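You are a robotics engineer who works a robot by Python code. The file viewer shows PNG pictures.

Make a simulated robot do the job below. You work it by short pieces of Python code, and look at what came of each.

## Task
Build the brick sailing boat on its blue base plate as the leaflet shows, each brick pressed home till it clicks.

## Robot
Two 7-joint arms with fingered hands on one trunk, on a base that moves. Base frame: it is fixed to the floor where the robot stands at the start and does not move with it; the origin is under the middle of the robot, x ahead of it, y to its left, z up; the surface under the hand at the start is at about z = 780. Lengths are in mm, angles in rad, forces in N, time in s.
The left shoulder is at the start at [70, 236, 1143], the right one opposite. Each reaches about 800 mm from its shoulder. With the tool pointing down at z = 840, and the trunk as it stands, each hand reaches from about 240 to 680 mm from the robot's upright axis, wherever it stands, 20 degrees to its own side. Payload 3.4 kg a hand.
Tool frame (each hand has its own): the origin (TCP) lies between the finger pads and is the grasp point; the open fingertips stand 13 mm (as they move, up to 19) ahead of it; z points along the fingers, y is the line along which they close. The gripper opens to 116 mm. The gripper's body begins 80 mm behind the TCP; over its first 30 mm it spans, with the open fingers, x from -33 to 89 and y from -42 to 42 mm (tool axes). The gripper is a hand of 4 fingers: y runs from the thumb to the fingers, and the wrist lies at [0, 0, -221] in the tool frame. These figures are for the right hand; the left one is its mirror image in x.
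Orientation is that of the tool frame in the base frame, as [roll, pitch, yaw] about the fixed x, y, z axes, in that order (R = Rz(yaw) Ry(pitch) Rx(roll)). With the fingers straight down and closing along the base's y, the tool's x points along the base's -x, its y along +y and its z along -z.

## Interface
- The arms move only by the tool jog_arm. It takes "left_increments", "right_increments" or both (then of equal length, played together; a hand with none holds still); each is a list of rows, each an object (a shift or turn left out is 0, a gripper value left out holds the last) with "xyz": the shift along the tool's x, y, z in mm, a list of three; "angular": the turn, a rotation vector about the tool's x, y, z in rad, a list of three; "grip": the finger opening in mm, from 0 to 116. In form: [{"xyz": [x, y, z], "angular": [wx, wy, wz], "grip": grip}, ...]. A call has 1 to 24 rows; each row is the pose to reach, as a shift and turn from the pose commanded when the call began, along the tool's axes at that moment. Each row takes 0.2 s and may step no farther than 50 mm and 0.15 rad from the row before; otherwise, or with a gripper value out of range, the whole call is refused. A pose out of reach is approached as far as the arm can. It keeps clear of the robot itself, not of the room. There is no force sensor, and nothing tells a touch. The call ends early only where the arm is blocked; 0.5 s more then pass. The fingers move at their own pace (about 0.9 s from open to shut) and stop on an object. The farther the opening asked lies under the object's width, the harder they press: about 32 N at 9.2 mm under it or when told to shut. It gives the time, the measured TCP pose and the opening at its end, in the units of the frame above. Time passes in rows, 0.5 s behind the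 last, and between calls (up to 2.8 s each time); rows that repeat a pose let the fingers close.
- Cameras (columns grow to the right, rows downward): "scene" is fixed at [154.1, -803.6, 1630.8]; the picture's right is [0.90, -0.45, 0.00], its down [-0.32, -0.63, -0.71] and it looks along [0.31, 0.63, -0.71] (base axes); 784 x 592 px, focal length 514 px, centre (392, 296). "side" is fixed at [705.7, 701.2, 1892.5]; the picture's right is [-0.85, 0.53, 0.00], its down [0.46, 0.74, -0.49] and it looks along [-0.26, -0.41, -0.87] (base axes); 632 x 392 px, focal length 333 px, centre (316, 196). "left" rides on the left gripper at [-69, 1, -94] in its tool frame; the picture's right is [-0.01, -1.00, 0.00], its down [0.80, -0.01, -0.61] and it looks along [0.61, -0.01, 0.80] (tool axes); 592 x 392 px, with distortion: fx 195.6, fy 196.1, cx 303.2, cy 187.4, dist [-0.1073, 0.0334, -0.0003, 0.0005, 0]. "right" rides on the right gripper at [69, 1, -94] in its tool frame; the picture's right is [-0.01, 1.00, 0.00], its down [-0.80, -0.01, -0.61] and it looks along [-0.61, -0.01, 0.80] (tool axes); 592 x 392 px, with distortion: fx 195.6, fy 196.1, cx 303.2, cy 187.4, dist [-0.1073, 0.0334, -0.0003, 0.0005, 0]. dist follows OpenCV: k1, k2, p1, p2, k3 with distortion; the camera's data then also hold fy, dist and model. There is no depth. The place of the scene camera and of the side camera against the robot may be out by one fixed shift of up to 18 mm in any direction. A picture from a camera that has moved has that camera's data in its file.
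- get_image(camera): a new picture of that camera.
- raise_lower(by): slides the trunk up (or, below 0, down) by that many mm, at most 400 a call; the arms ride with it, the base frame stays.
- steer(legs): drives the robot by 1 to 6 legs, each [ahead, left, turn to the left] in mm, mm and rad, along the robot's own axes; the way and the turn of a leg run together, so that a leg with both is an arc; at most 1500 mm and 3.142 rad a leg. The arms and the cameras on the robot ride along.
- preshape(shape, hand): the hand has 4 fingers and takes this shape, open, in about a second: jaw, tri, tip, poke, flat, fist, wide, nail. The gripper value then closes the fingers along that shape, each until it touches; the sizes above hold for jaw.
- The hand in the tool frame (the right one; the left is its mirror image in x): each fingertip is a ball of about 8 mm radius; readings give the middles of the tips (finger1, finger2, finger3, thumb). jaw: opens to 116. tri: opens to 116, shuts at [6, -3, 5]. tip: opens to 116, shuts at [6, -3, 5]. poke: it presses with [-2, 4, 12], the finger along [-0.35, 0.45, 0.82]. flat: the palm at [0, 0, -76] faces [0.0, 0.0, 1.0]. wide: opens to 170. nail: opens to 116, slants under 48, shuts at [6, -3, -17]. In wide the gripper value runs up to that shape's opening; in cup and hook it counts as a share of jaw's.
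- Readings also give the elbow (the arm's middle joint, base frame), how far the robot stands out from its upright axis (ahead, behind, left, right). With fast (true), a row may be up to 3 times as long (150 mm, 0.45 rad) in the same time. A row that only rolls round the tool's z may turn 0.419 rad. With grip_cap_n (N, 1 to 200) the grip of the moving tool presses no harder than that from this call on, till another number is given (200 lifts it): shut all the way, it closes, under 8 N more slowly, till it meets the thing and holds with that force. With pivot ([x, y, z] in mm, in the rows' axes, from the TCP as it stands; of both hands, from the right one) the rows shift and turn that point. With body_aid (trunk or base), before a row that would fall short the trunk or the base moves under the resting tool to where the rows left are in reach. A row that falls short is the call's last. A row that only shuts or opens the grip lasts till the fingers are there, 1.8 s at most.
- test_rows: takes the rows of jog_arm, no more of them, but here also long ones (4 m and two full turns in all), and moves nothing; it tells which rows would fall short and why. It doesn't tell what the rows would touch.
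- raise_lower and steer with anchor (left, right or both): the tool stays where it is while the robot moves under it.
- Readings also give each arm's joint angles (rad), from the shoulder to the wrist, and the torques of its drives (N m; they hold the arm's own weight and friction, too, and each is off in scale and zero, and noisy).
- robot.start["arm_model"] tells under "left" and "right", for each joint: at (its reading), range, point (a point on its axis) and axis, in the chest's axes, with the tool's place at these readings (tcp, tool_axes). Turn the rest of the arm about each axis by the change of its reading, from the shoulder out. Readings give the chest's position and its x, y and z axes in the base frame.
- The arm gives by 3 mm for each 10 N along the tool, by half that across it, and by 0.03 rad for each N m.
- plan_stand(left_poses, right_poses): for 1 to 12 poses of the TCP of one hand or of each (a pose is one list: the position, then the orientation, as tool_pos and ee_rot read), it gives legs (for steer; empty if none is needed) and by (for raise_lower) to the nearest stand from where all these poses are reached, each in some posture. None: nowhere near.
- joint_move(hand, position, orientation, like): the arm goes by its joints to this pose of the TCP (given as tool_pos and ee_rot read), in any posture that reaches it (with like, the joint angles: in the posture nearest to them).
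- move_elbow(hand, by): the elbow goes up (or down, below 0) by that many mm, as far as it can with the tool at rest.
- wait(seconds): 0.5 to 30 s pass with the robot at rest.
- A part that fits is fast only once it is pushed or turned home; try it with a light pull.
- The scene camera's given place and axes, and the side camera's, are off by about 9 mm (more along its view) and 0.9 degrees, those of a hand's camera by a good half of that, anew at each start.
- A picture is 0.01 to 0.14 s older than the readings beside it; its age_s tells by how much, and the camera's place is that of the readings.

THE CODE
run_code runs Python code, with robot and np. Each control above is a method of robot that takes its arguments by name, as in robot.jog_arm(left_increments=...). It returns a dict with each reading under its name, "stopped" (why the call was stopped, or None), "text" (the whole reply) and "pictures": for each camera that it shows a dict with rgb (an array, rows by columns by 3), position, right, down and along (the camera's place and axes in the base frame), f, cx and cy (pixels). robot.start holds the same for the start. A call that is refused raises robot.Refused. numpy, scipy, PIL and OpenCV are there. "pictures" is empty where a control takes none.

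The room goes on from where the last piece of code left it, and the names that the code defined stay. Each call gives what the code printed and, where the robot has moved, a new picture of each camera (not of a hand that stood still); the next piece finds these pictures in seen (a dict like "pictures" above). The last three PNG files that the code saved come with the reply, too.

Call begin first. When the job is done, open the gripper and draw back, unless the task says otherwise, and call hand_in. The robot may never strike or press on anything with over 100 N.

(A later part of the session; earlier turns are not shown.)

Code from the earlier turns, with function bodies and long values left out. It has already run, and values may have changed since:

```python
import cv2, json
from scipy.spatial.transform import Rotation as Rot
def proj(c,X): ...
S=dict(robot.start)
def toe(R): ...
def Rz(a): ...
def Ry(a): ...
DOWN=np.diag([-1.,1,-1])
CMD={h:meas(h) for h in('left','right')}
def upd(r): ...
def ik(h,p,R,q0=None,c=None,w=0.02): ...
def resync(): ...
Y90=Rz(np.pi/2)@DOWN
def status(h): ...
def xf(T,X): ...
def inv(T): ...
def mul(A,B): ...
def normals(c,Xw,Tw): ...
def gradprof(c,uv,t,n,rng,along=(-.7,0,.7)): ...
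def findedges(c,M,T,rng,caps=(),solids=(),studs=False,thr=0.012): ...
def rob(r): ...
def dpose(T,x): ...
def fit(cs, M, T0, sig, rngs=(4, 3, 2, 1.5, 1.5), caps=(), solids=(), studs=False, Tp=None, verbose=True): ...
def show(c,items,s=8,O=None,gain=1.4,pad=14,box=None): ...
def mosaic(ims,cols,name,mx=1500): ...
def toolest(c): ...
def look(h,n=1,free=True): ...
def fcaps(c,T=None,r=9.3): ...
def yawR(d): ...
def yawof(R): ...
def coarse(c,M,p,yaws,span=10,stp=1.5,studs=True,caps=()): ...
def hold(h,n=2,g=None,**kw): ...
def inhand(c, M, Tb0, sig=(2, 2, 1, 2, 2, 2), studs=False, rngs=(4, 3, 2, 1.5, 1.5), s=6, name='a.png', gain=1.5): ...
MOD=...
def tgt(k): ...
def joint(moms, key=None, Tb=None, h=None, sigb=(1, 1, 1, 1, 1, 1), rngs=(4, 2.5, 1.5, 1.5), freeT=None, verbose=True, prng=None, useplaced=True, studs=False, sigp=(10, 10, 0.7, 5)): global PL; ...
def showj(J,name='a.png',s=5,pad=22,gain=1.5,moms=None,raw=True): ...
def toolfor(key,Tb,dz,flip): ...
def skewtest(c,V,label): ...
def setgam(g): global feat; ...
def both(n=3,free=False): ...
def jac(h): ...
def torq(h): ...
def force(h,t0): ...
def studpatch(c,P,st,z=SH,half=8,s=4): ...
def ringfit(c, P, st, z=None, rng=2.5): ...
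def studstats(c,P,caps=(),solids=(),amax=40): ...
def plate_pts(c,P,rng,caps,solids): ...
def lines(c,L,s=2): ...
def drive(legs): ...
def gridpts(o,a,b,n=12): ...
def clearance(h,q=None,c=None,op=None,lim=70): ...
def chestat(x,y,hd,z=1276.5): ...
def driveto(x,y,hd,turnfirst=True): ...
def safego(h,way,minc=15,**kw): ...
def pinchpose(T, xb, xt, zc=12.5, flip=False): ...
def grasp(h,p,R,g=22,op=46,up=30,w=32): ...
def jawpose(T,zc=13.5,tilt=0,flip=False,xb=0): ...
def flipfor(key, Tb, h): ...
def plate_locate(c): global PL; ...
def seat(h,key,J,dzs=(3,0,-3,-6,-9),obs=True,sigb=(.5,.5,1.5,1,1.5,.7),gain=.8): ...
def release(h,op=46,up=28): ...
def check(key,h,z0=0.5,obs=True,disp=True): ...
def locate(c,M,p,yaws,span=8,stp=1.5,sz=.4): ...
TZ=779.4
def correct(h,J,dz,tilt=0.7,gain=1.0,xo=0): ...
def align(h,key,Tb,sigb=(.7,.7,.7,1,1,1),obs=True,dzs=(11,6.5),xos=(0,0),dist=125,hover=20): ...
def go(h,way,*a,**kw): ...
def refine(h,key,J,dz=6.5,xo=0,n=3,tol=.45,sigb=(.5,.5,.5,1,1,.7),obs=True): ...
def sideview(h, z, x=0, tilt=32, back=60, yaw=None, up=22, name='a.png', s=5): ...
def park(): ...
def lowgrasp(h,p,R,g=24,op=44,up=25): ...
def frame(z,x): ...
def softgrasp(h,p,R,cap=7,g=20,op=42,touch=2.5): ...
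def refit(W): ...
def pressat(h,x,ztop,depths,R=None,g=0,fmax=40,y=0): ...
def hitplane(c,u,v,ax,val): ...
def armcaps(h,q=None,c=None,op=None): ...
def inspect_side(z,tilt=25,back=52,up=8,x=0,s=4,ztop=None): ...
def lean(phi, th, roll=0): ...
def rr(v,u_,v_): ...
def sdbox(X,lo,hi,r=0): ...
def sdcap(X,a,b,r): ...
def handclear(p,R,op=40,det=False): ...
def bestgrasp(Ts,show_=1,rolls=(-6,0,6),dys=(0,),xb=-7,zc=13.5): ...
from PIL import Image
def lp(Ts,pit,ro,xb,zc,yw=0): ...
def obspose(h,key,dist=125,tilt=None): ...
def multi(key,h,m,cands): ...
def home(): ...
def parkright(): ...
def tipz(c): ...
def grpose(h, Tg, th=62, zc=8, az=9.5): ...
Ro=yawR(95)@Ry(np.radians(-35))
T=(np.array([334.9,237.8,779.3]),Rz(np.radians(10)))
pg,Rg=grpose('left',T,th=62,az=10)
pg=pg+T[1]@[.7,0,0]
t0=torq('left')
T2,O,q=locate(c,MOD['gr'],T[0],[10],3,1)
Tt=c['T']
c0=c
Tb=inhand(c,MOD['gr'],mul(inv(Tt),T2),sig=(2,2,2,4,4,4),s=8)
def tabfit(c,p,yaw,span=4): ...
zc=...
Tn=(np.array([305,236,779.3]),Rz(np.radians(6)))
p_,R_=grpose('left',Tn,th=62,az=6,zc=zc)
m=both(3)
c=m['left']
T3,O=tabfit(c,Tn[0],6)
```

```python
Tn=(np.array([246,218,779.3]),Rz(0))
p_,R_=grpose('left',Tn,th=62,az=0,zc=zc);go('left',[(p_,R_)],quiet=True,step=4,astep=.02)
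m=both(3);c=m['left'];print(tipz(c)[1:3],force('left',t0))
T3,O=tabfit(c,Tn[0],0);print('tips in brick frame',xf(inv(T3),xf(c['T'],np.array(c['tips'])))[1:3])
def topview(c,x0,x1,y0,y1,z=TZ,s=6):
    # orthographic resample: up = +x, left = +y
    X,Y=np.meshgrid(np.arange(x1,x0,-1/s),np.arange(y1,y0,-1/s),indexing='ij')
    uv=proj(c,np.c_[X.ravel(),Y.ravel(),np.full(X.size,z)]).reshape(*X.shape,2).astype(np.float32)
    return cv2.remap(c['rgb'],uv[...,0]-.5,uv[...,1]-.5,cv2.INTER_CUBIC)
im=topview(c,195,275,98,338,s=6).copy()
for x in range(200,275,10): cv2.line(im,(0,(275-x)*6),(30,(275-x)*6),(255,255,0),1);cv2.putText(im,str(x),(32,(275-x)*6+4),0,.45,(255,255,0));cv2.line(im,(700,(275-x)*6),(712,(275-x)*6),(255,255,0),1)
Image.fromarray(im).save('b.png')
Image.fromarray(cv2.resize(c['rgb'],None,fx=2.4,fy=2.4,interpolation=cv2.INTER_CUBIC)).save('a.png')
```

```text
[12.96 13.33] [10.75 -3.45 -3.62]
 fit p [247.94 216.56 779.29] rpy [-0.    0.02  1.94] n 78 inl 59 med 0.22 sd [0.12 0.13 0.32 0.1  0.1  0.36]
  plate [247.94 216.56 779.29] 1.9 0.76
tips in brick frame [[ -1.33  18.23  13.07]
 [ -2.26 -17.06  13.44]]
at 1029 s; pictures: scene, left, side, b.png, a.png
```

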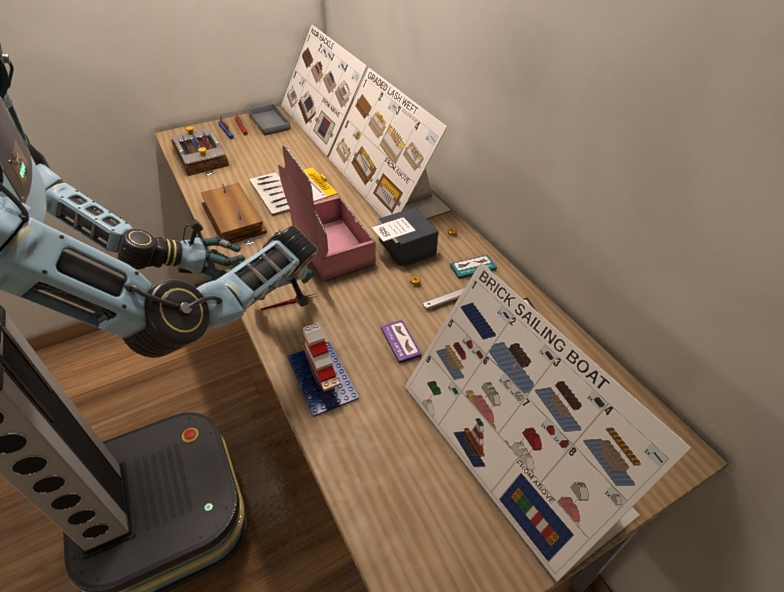

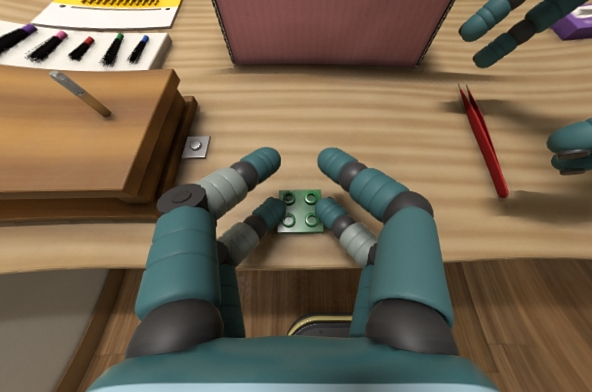

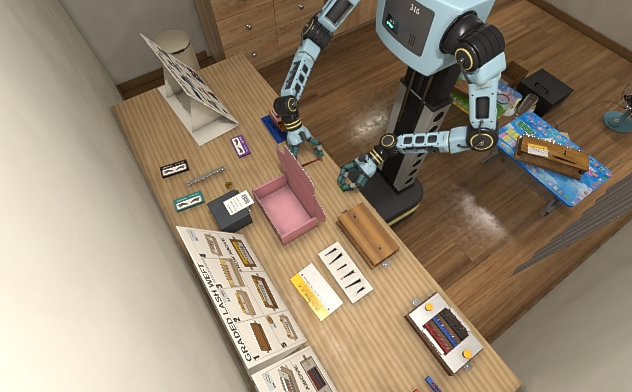

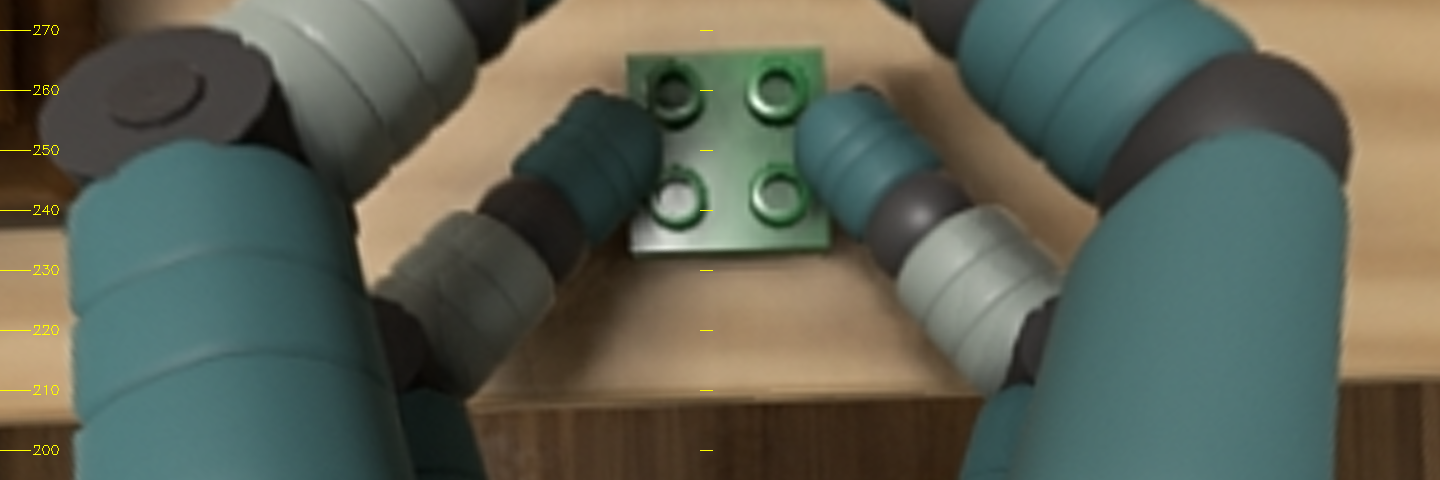

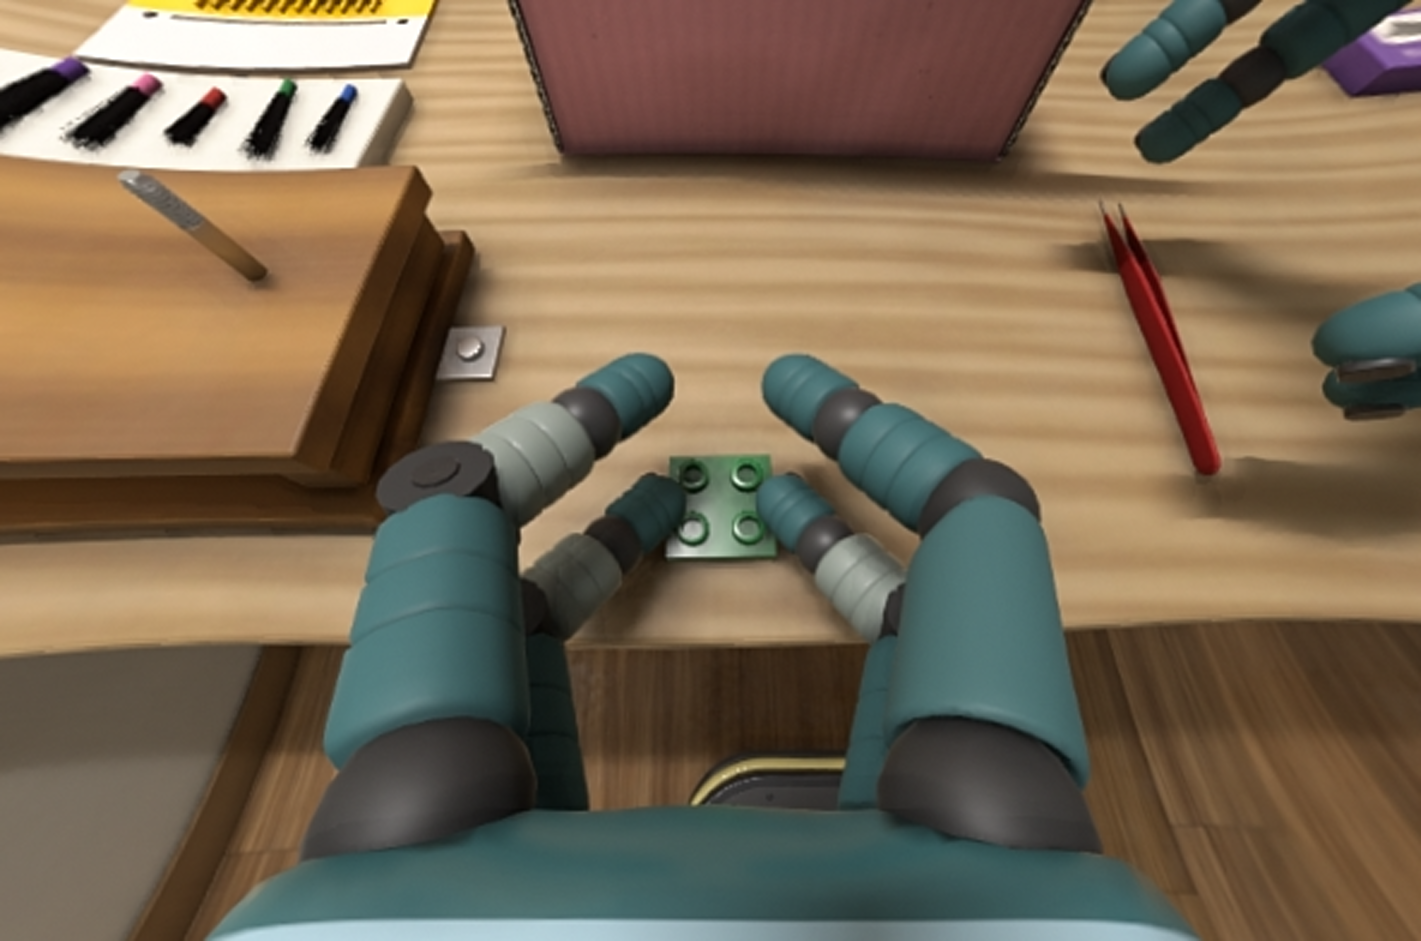

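```python
Tn=(np.array([223.5,217,779.3]),Rz(0))
p_,R_=grpose('left',Tn,th=62,az=0,zc=zc);go('left',[(p_,R_)],quiet=True,step=3,astep=.02)
go('left',[(None,None,36)],quiet=True);go('left',[(p_+[0,0,16],R_)],quiet=True,step=4)
c=look('left',3);T3,O=tabfit(c,Tn[0]+[2,0,0],1.5)
def edgex(c,y,z=TZ):
    im=topview(c,200,216,y-12,y+12,z,s=6).astype(float).mean((1,2));g=-np.gradient(im);return 216-np.argmax(g)/6,np.round(im[::6])
print(edgex(c,217))
p_,R_=grpose('left',(xf(T3,[8,0,0]),None),th=62,az=yawof(T3[1]),zc=17.3)
go('left',[(p_+[0,0,10],R_,3),(None,None,3)],quiet=True,step=4);c=look('left',2);go('left',[(p_+[0,0,4],R_)],quiet=True,step=2);c=look('left',2);t0=torq('left')
print('tips in brick frame',xf(inv(T3),xf(c['T'],np.array(c['tips'])))[1:3])
for dz in (2,1,0,-1,-2,-3):
    r=go('left',[(p_+[0,0,dz],R_)],quiet=True,step=1.5);c=look('left',1,False);F=force('left',t0)
    print(dz,'tool dz %.1f'%(c['T'][0][2]-p_[2]),'ball z',tipz(c)[1:3],'F',F)
    if F[2]>2.2 or r['stopped']: break
c=look('left',3,False);print('tips in brick frame',xf(inv(T3),xf(c['T'],np.array(c['tips'])))[1:3])
Image.fromarray(cv2.resize(c['rgb'][130:290,190:410],None,fx=6,fy=6,interpolation=cv2.INTER_CUBIC)).save('a.png')
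```

```text
fit p [226.9  216.29 779.73] rpy [0.   0.01 2.14] n 110 inl 75 med 0.29 sd [0.11 0.1  0.33 0.1  0.1  0.39]
  plate [226.9  216.29 779.73] 2.1 0.68
(np.float64(212.33333333333334), array([118., 158., 161., 159.,  75.,  55.,  72.,  65.,  69.,  70.,  70.,  48.,  41.,  42.,  41.,  41.]))
tips in brick frame [[  7.67   9.56  20.11]
 [  8.45 -10.14  20.7 ]]
2 tool dz 1.8 ball z [19.01 19.55] F [-1.23 -0.6  -0.01]
1 tool dz 1.4 ball z [18.6  19.15] F [-1.33 -0.93  0.59]
0 tool dz 1.5 ball z [18.6  19.17] F [-1.27 -0.37  0.61]
-1 tool dz 0.1 ball z [17.25 17.81] F [-3.58  1.56  4.29]
tips in brick frame [[ 8.23 11.38 16.92]
 [ 9.01 -8.32 17.48]]
at 1037 s; pictures: scene, left, side, a.png
```

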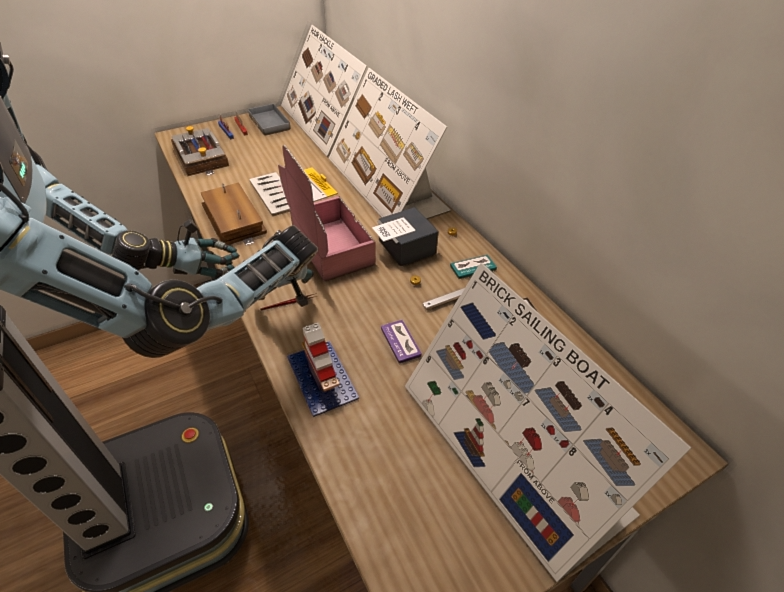

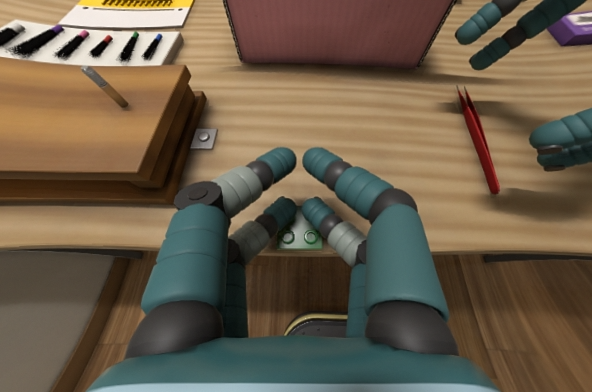

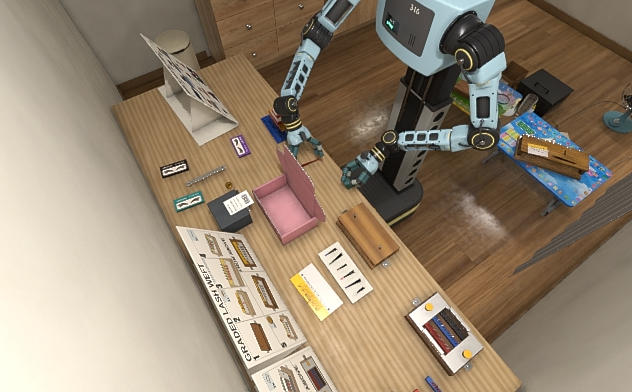

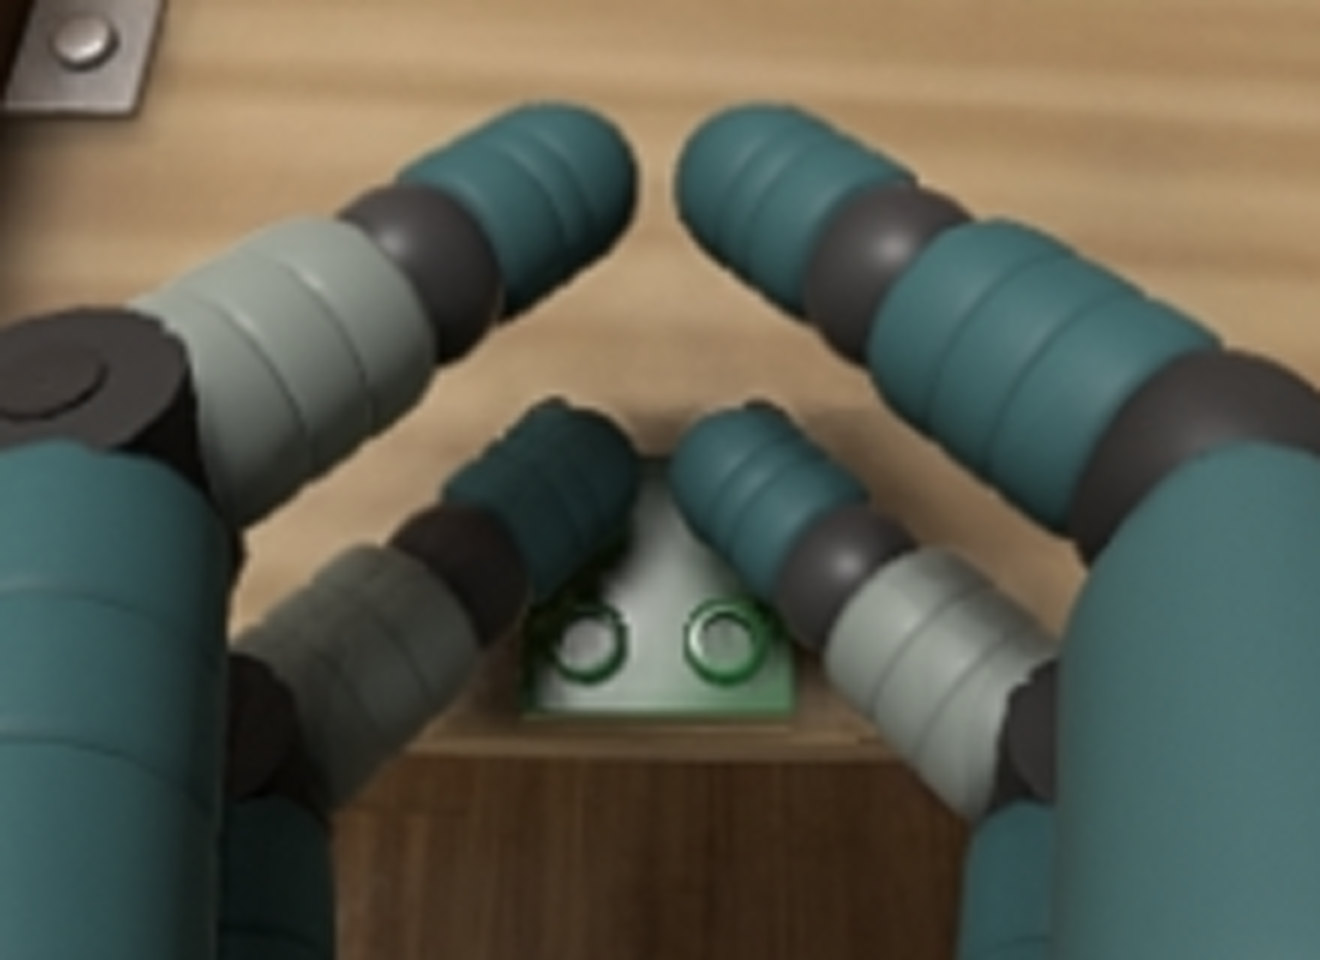

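```python
def overh(c,guess):
    T,O=tabfit(c,guess,2,3);im=topview(c,190,236,186,246,s=12).copy()
    for x in range(192,236,2): cv2.line(im,(0,(236-x)*12),(14 if x%10 else 40,(236-x)*12),(255,255,0),1)
    for x in range(200,236,10): cv2.putText(im,str(x),(42,(236-x)*12+4),0,.5,(255,255,0))
    return T,im
p1=CMD['left'][0].copy();ims=[];g=T3[0].copy()
for d in (7,12):
    go('left',[(p1-[d,0,0],None)],quiet=True,step=1.5);c=look('left',3,False)
    T4,im=overh(c,g-[d,0,0]);ims.append(im);print('tips in brick frame',xf(inv(T4),xf(c['T'],np.array(c['tips'])))[1:3].tolist(),c['T'][0]-CMD['left'][0])
mosaic(ims,2,'a.png')
```

```text
fit p [221.5  215.03 779.26] rpy [-0.   -0.   -0.91] n 60 inl 36 med 0.28 sd [0.11 0.15 0.36 0.1  0.1  0.58]
  plate [221.5  215.03 779.26] -0.9 0.6
tips in brick frame [[7.258666255614514, 10.975494981376244, 17.636315596162603], [8.760061771158604, -8.171322713997512, 17.823888638006792]] [ 0.81 -0.34  1.51]
 fit p [216.56 216.05 779.22] rpy [ 0.   -0.01  3.91] n 66 inl 36 med 0.44 sd [0.1  0.17 0.38 0.1  0.1  0.54]
  plate [216.56 216.05 779.22] 3.9 0.55
tips in brick frame [[7.6798697641605145, 10.564990480935194, 19.080398309143675], [6.296626452167516, -9.400823933536259, 18.430096297221667]] [0.48 0.68 1.6 ]
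at 1040 s; pictures: scene, left, side, a.png
```

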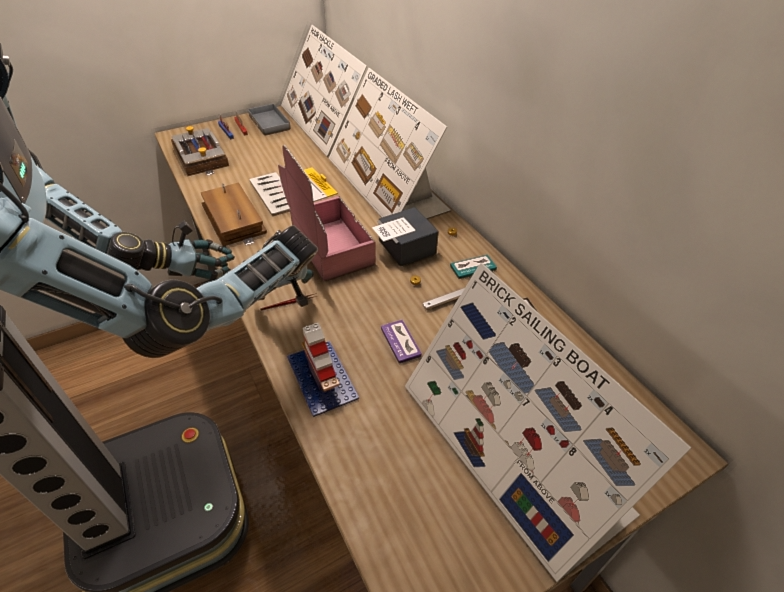

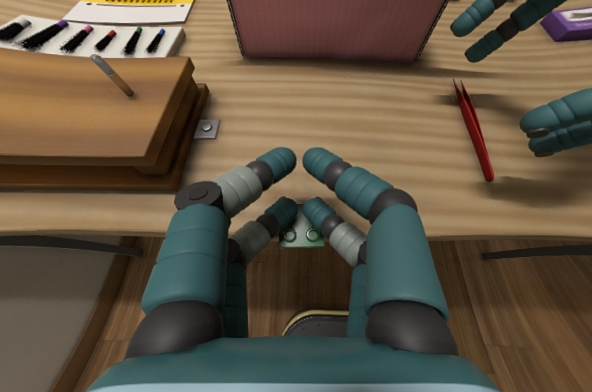

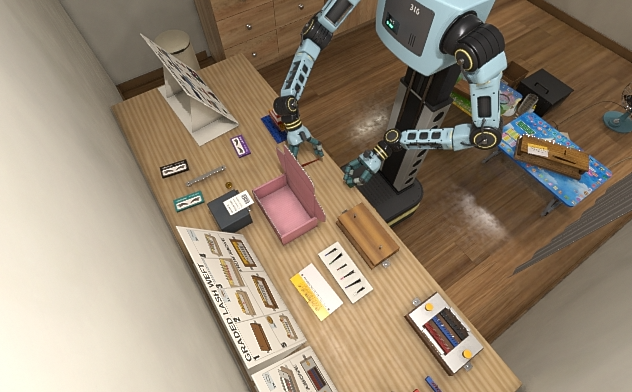

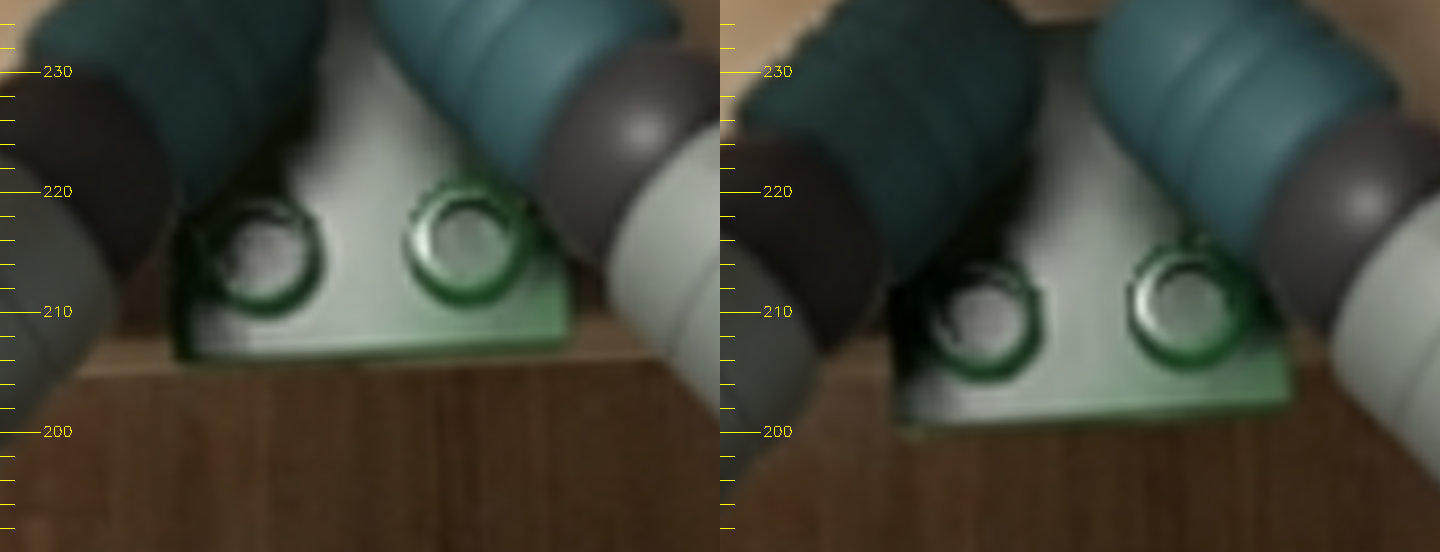

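```python
go('left',[(p1-[15.5,0,0],None)],quiet=True,step=1.5);c=look('left',3,False)
T4,im=overh(c,g-[14,0,0]);ims=[im]
go('left',[(p1-[15,0,-3],None)],quiet=True,step=1);go('left',[(p1-[15,0,-12],None)],quiet=True,step=3);go('left',[(None,None,46)]*2,quiet=True,grip_cap_n=200)
c=look('left',3);T4,im=overh(c,g-[14,0,0]);ims.append(im);mosaic(ims,2,'a.png')
# where can the left hand reach with its camera on the table side?
Rp=T4[1]@DOWN if False else yawR(yawof(T4[1]))
pp=xf(T4,[-10,0,4])-Rp@[-19,0,4.5];print(pp)
for hd in (0,-20,-35,-50):
  for bx,by in ((-130,100),(-130,220),(-110,330),(-60,420)):
    c_=(np.array([bx,by,1317.]),Rz(np.radians(hd)));q,e,m_=ik('left',pp,Rp,q0=np.array([.9,.3,-1.6,1.6,.9,-1.3,-2.6]),c=c_,w=.01);print(hd,bx,by,q,round(e,2),round(m_,2))
```

```text
fit p [214.03 214.85 779.24] rpy [-0.   -0.01  2.25] n 63 inl 35 med 0.29 sd [0.1  0.16 0.38 0.1  0.1  0.54]
  plate [214.03 214.85 779.24] 2.2 0.56
 fit p [212.87 215.32 778.96] rpy [-0.   -0.    2.23] n 113 inl 60 med 0.31 sd [0.09 0.08 0.34 0.1  0.1  0.35]
  plate [212.87 215.32 778.96] 2.2 0.53
[183.89 214.2  787.46]
0 -130 100 [ 1.29  0.42 -2.33  1.76  1.01 -0.82 -3.  ] 0.0 0.0
0 -130 220 [ 1.16  0.1  -2.16  1.5   1.12 -0.96 -3.  ] 0.0 0.0
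0 -110 330 [ 1.16 -0.35 -2.3   1.13  1.42 -0.9  -3.  ] 0.0 0.0
0 -60 420 [ 0.75 -0.4  -1.91  0.97  0.86 -1.15 -3.  ] 2.25 0.0
-20 -130 100 [ 0.99  0.95 -2.08  1.99  0.69 -0.93 -2.87] 0.0 0.13
-20 -130 220 [ 1.05  0.53 -2.05  1.79  0.87 -1.02 -2.75] 0.0 0.25
-20 -110 330 [ 1.    0.17 -1.96  1.48  0.98 -1.1  -2.75] 0.0 0.25
-20 -60 420 [ 0.84 -0.16 -1.83  1.14  0.93 -1.2  -2.81] 0.0 0.19
-35 -130 100 [ 0.59  1.24 -1.8   2.11  0.49 -0.89 -2.73] 0.0 0.27
-35 -130 220 [ 0.85  0.85 -1.91  1.96  0.68 -1.05 -2.61] 0.0 0.39
-35 -110 330 [ 0.95  0.47 -1.91  1.71  0.86 -1.11 -2.55] 0.0 0.45
-35 -60 420 [ 0.9   0.13 -1.85  1.41  0.92 -1.17 -2.55] 0.0 0.45
-50 -130 100 [ 0.08  1.41 -1.5   2.17  0.22 -0.77 -2.4 ] 0.0 0.35
-50 -130 220 [ 0.53  1.13 -1.69  2.1   0.51 -1.   -2.46] 0.0 0.42
-50 -110 330 [ 0.78  0.78 -1.78  1.9   0.71 -1.12 -2.4 ] 0.0 0.6
-50 -60 420 [ 0.86  0.43 -1.8   1.65  0.83 -1.17 -2.35] 0.0 0.66
at 1045 s; pictures: scene, left, side, a.png
```

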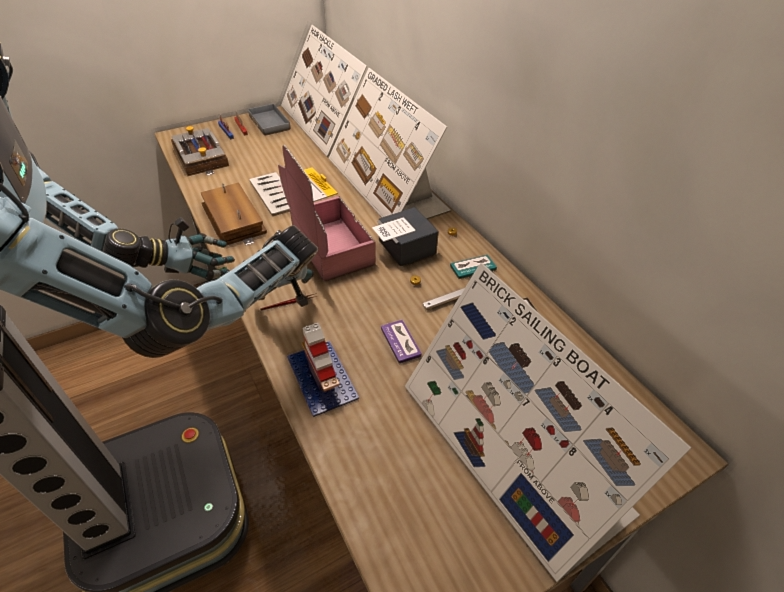

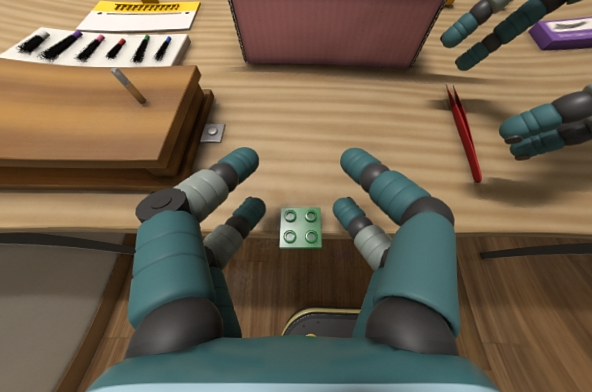

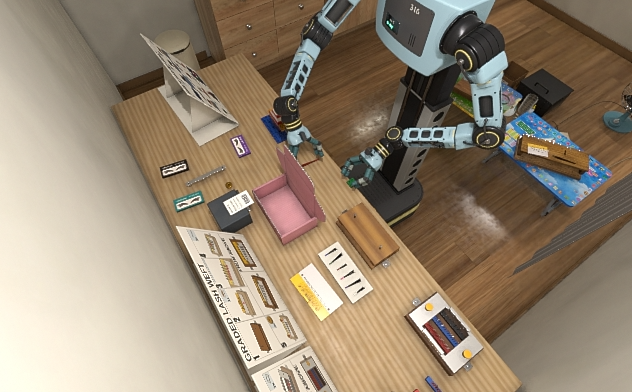

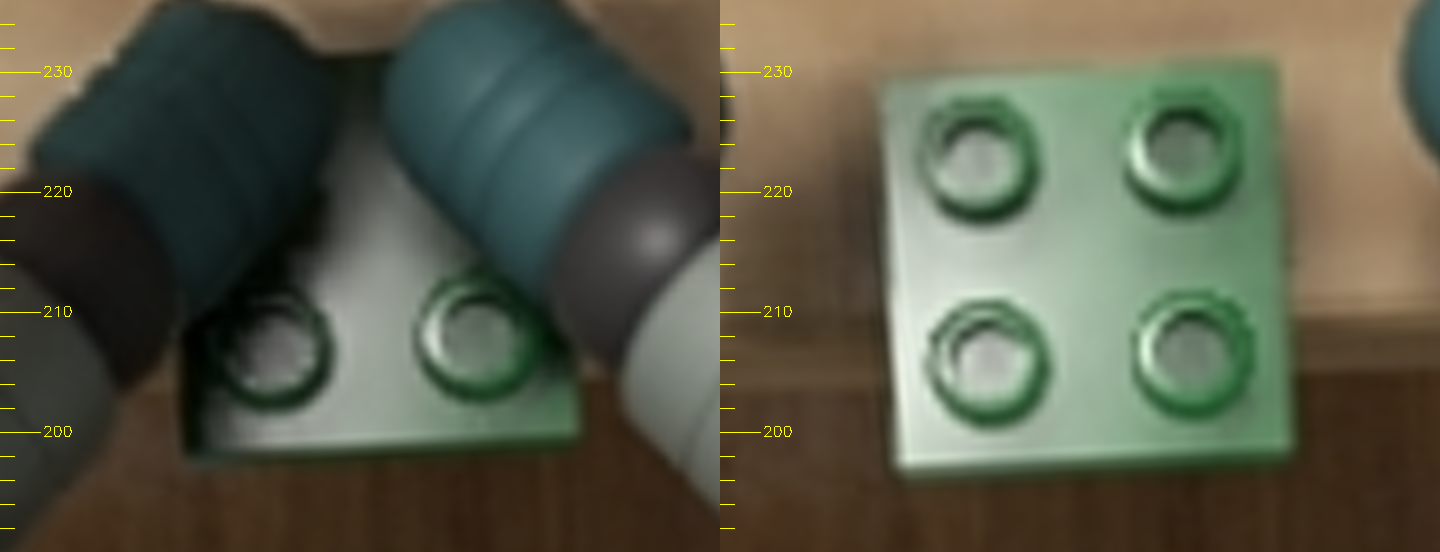

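```python
TGR3=T4
ok=safego('left',[(CMD['left'][0]+[-8,0,40],CMD['left'][1]),([195,215,950],CMD['left'][1])],minc=10)
ok=ok and safego('right',[([290,10,920],Ro,60),([215,-90,1000],Y90,46),([175,-200,1005],Y90)],minc=10)
if ok:
    bx,by,_=S['robot x, y, heading'];pp_=np.array([bx+315,by+100,1000]);Rq=yawR(80)
    q,e,m_=ik('left',pp_,Rq,q0=np.array([1.2,.73,-1.52,2.34,1.23,-1.62,-1.8]),w=.005);print(q,e,m_)
    r=upd(robot.joint_move(hand='left',position=pp_.tolist(),orientation=Rot.from_matrix(Rq).as_euler('xyz').tolist(),like=q.tolist()));print(r['stopped']);upd(robot.wait(seconds=.6));resync()
    status('left');status('right')
    driveto(-135,235,-35,turnfirst=False);status('left');status('right')
```

```text
left t 1047.0 pos [196.9 217.  948.9] err [ 1.9  2.  -1.1] rerr [ 0.    0.3  -0.03] open 45.8 q [-0.51  0.71 -0.78  2.31  2.15  1.05 -0.18] chest z 1316.5
  clear {} elbow [-165.9, 460.8, 1114.8]
right t 1051.7 pos [ 172.7 -203.  1006.1] err [-2.3 -3.   1.1] rerr [ 0.17 -0.09  0.05] open 45.2 q [ 0.61  1.35 -0.92  2.38 -1.92  1.5   0.97] chest z 1316.3
  clear {} elbow [-21.5, -437.1, 1258.3]
[ 1.41  0.76 -1.77  2.28  1.28 -1.41 -1.75] 2.9503113817153553e-05 0.2314990373172563
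None
left t 1055.8 pos [ 165.9  159.9 1000.6] err [0. 0. 0.] rerr [0. 0. 0.] open 45.8 q [ 1.39  0.75 -1.75  2.29  1.27 -1.44 -1.74] chest z 1317.1
right t 1055.8 pos [ 172.7 -203.1 1005.9] err [0. 0. 0.] rerr [0. 0. 0.] open 45.2 q [ 0.61  1.35 -0.92  2.39 -1.92  1.5   0.98] chest z 1317.1
base [-135.1, 239.7, -0.625] chest [-131.2, 238.3, 1315.9] [387.0, 263.0, 468.0, 567.0]
left t 1060.2 pos [181.  140.2 999.5] err [0. 0. 0.] rerr [0. 0. 0.] open 45.8 q [ 1.38  0.76 -1.75  2.29  1.26 -1.44 -1.74] chest z 1315.9
right t 1060.2 pos [ -24.5 -160.1 1004.8] err [0. 0. 0.] rerr [0. 0. 0.] open 45.2 q [ 0.61  1.35 -0.92  2.39 -1.92  1.5   0.98] chest z 1315.9
at 1060 s; pictures: scene, right, left, side
```

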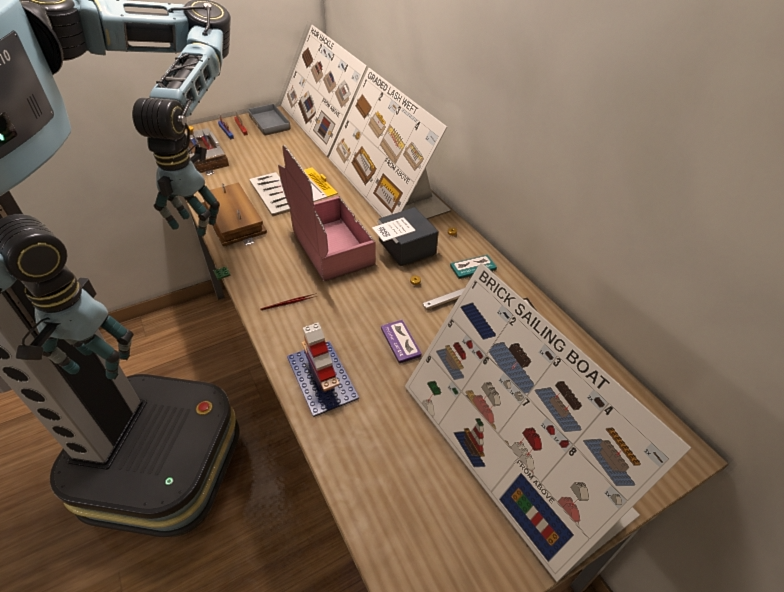

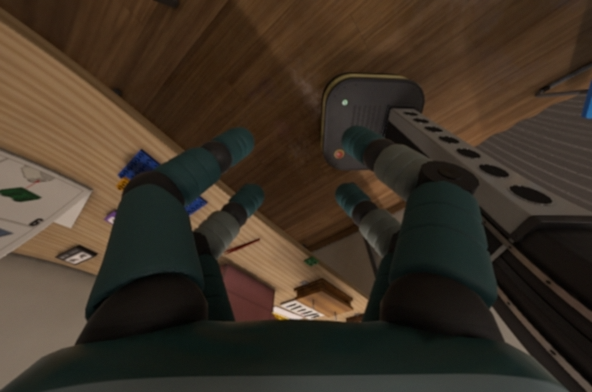

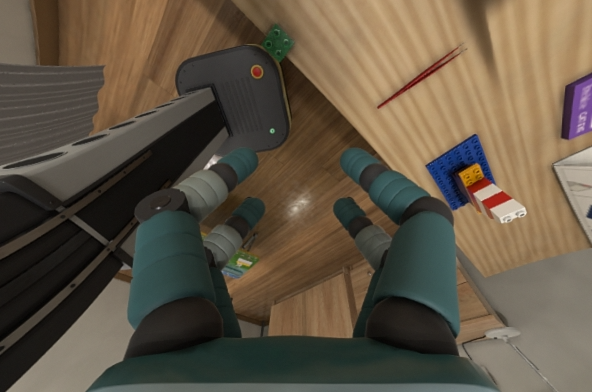

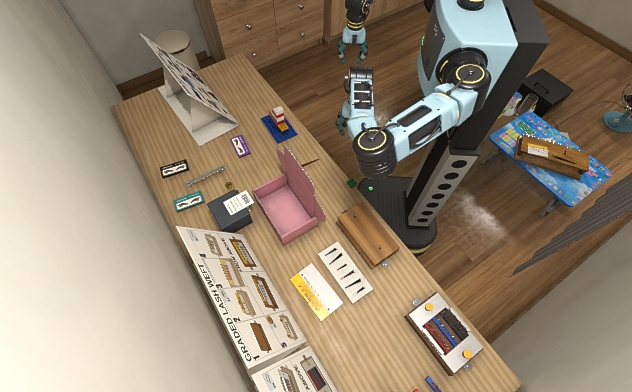

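```python
Rp=yawR(yawof(TGR3[1]));pp=xf(TGR3,[-10.3,0,4.3])-Rp@[-19,0,4.8]
ok=safego('left',[([183,190,930],yawR(20),46),(pp+[0,0,45],Rp,46)],minc=10)
Ro=yawR(80)@Ry(np.radians(-35))
ok=ok and safego('right',[([80,-60,930],yawR(70)@Ry(np.radians(-20)),70),([165,75,822],Ro,90)],minc=10)
m=both(3,free=True);c=m['left'];T5,O=tabfit(c,TGR3[0],2,7)
print('tips in brick frame',xf(inv(T5),xf(c['T'],np.array(c['tips']))))
mosaic(show(c,[(MOD['gr'],T5)],7,O,1.4),2,'a.png')
Image.fromarray(cv2.resize(m['right']['rgb'][110:290,180:420],None,fx=6,fy=6,interpolation=cv2.INTER_CUBIC)[::-1,::-1]).save('b.png')
```

```text
left t 1063.0 pos [184.7 215.6 834.2] err [1.11 1.41 1.14] rerr [-0.03 -0.17  0.21] open 45.8 q [ 1.15  0.84 -2.11  2.11  0.79 -1.07 -2.48] chest z 1315.9
  clear {} elbow [315.8, 436.3, 1219.8]
right t 1067.1 pos [166.   78.4 822.3] err [1.  3.4 0.3] rerr [0.08 0.06 0.19] open 90.7 q [ 0.53  0.34 -1.19  1.41 -1.92  1.1   0.31] chest z 1315.9
  clear {} elbow [-138.0, -130.7, 1090.1]
 fit p [211.6  214.79 779.01] rpy [ 0.   -0.01  2.56] n 113 inl 113 med 0.06 sd [0.08 0.06 0.28 0.1  0.1  0.26]
  plate [211.6  214.79 779.01] 2.6 1.0
tips in brick frame [[ -8.25  32.15  49.75]
 [-46.45  32.49  50.95]
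 [-46.77 -29.71  50.13]
 [ -8.57 -29.95  49.33]]
at 1067 s; pictures: scene, right, left, side, a.png, b.png
```

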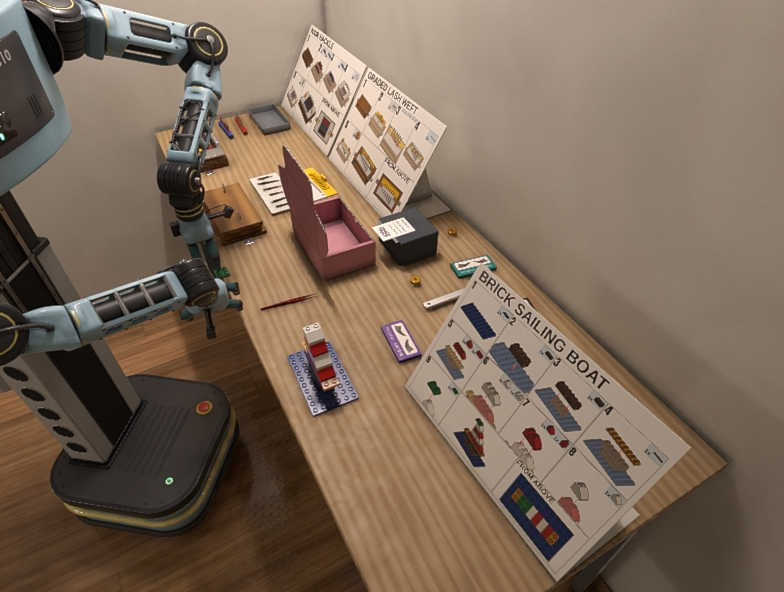

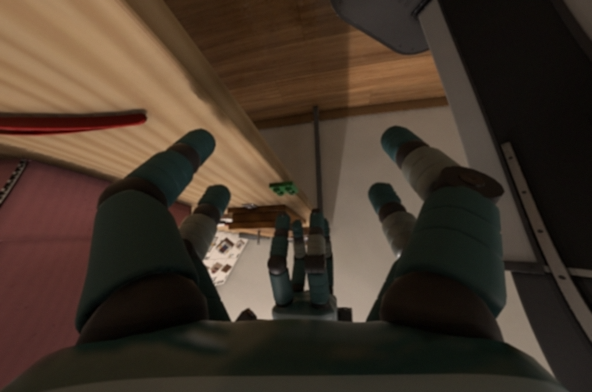

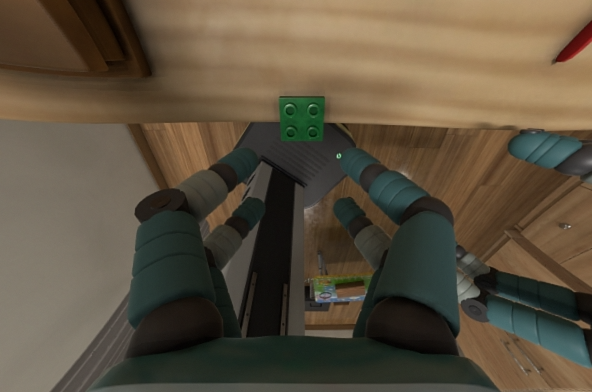

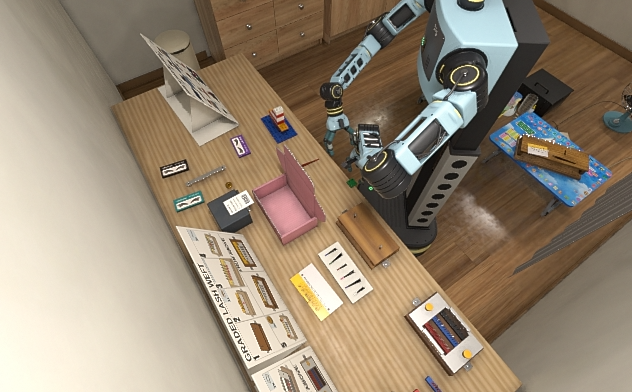

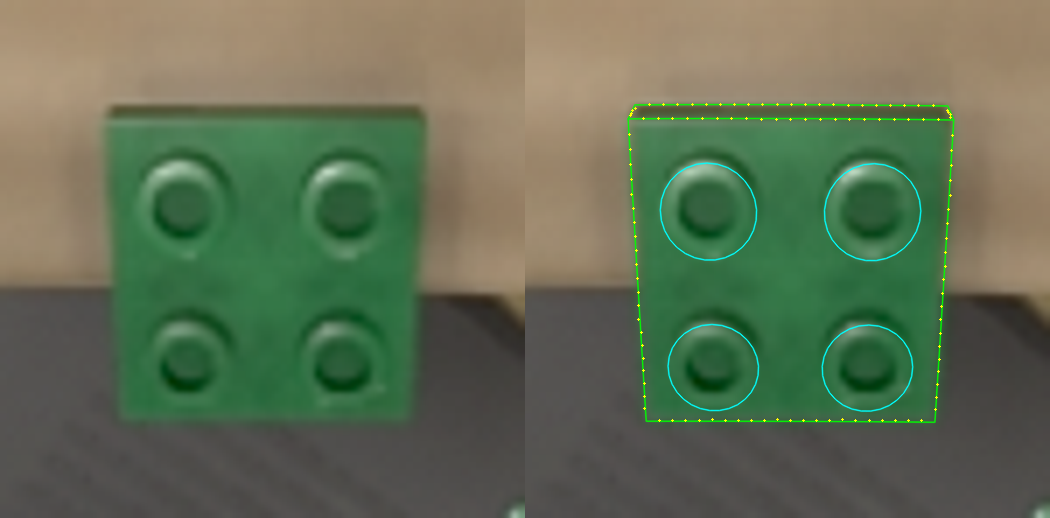

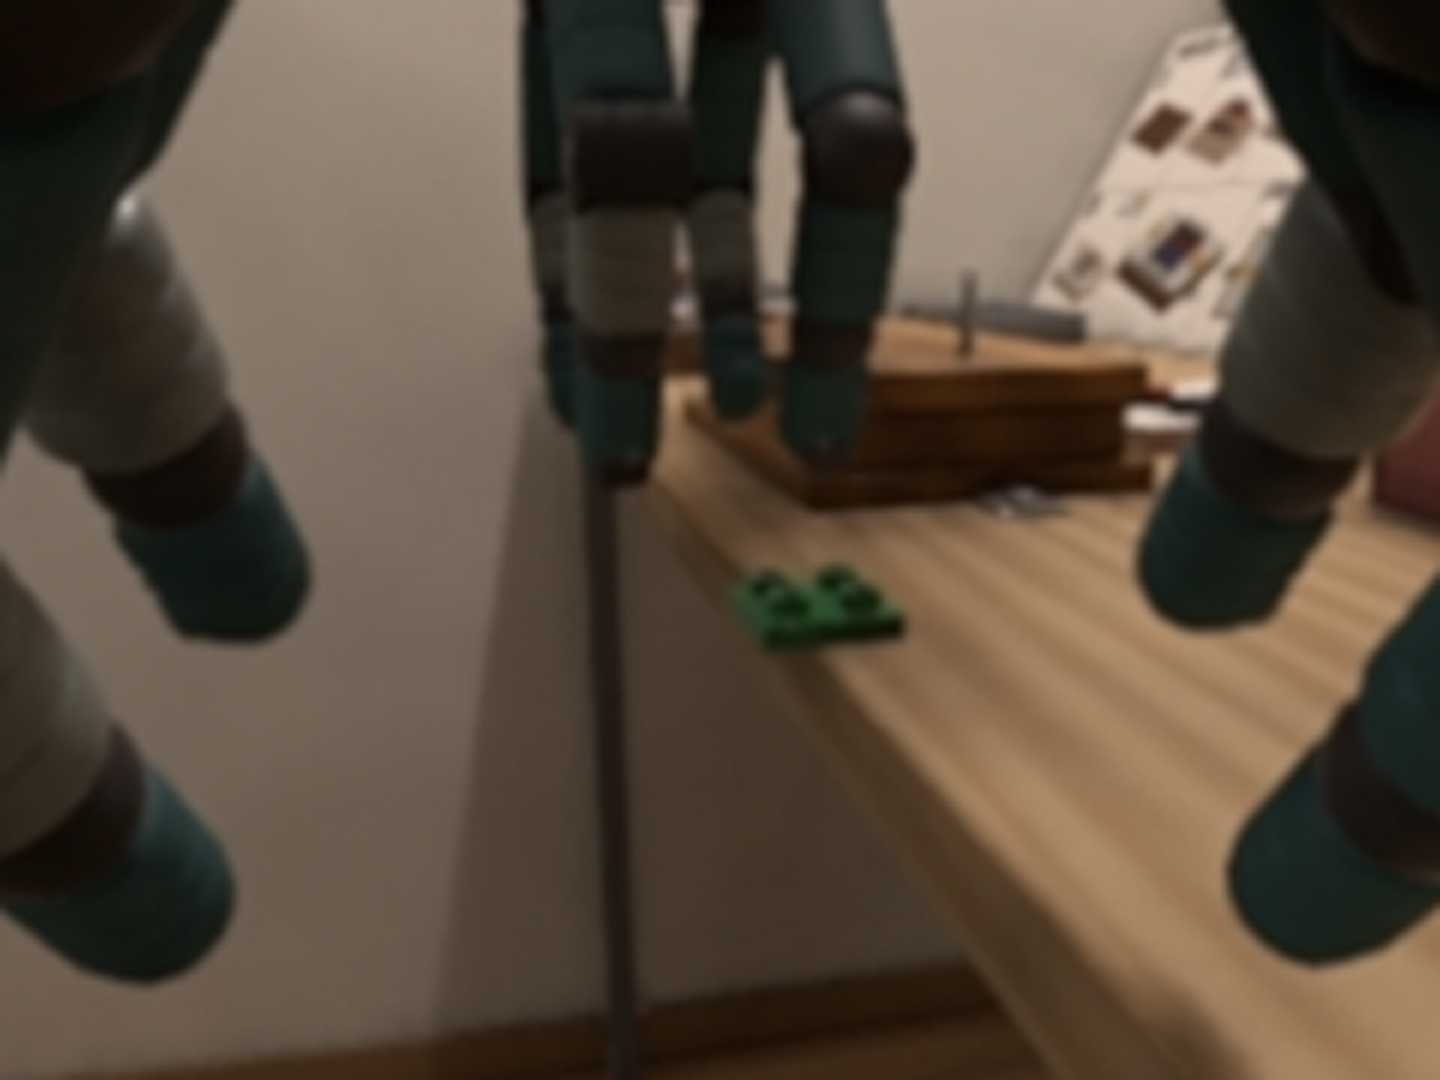

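```python
Rp=yawR(yawof(T5[1]));pp=xf(T5,[-10.3,0,4.3])-Rp@[-19,0,4.8]
go('left',[(pp+[0,0,16],Rp,44)],quiet=True,step=8);c=look('left',3);T5,O=tabfit(c,T5[0],2.5,3)
Rp=yawR(yawof(T5[1]));pp=xf(T5,[-10.3,0,4.3])-Rp@[-19,0,4.8]
go('left',[(pp+[0,0,8],Rp)],quiet=True,step=3);c=look('left',2);t0=torq('left')
for dz in (4,2,0):
    go('left',[(pp+[0,0,dz],Rp)],quiet=True,step=1.5);c=look('left',2,False);F=force('left',t0)
    print(dz,c['T'][0]-CMD['left'][0],F,xf(inv(T5),xf(c['T'],np.array(c['tips'])))[[0,3]].tolist())
    if np.linalg.norm(F)>5: break
m=both(3);c=m['left']
Tb=inhand(c,MOD['gr'],mul(inv(c['T']),T5),sig=(2,2,3,1,1,2),s=7);print('tips in brick frame (free fit)',xf(inv(Tb),np.array(c['tips']))[[0,3]])
Image.fromarray(cv2.resize(m['right']['rgb'][150:240,230:350],None,fx=11,fy=11,interpolation=cv2.INTER_CUBIC)[::-1,::-1]).save('b.png')
```

```text
fit p [212.03 215.27 778.96] rpy [0.   0.   2.74] n 111 inl 108 med 0.05 sd [0.08 0.06 0.24 0.1  0.1  0.23]
  plate [212.03 215.27 778.96] 2.7 0.97
4 [-0.56 -2.26 -0.18] [ 0.58 -0.5  -1.32] [[-11.075611476929652, 28.738396923258477, 8.144454614902315], [-10.957210231701424, -32.96149485418914, 7.437817652678859]]
2 [ 0.99 -1.14 -0.23] [ 0.14  0.31 -0.01] [[-9.45810176992012, 29.772166316967173, 6.094958087143937], [-9.355598084606697, -31.92768279072726, 5.382137575211232]]
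0 [-0.54 -2.32 -0.69] [ 1.4  -1.39 -3.48] [[-11.012964174682082, 28.659356277224703, 3.670508119537999], [-10.951721566055, -33.04056663147179, 2.9593383762324947]]
 fit p [30.92  2.17 -8.14] rpy [ 0.61  0.68 -0.16] n 107 inl 105 med 0.1 sd [0.1  0.07 0.23 0.77 0.46 0.26]
tips in brick frame (free fit) [[-12.04  28.73   2.89]
 [-11.96 -32.97   2.85]]
at 1073 s; pictures: scene, left, side, a.png, b.png
```

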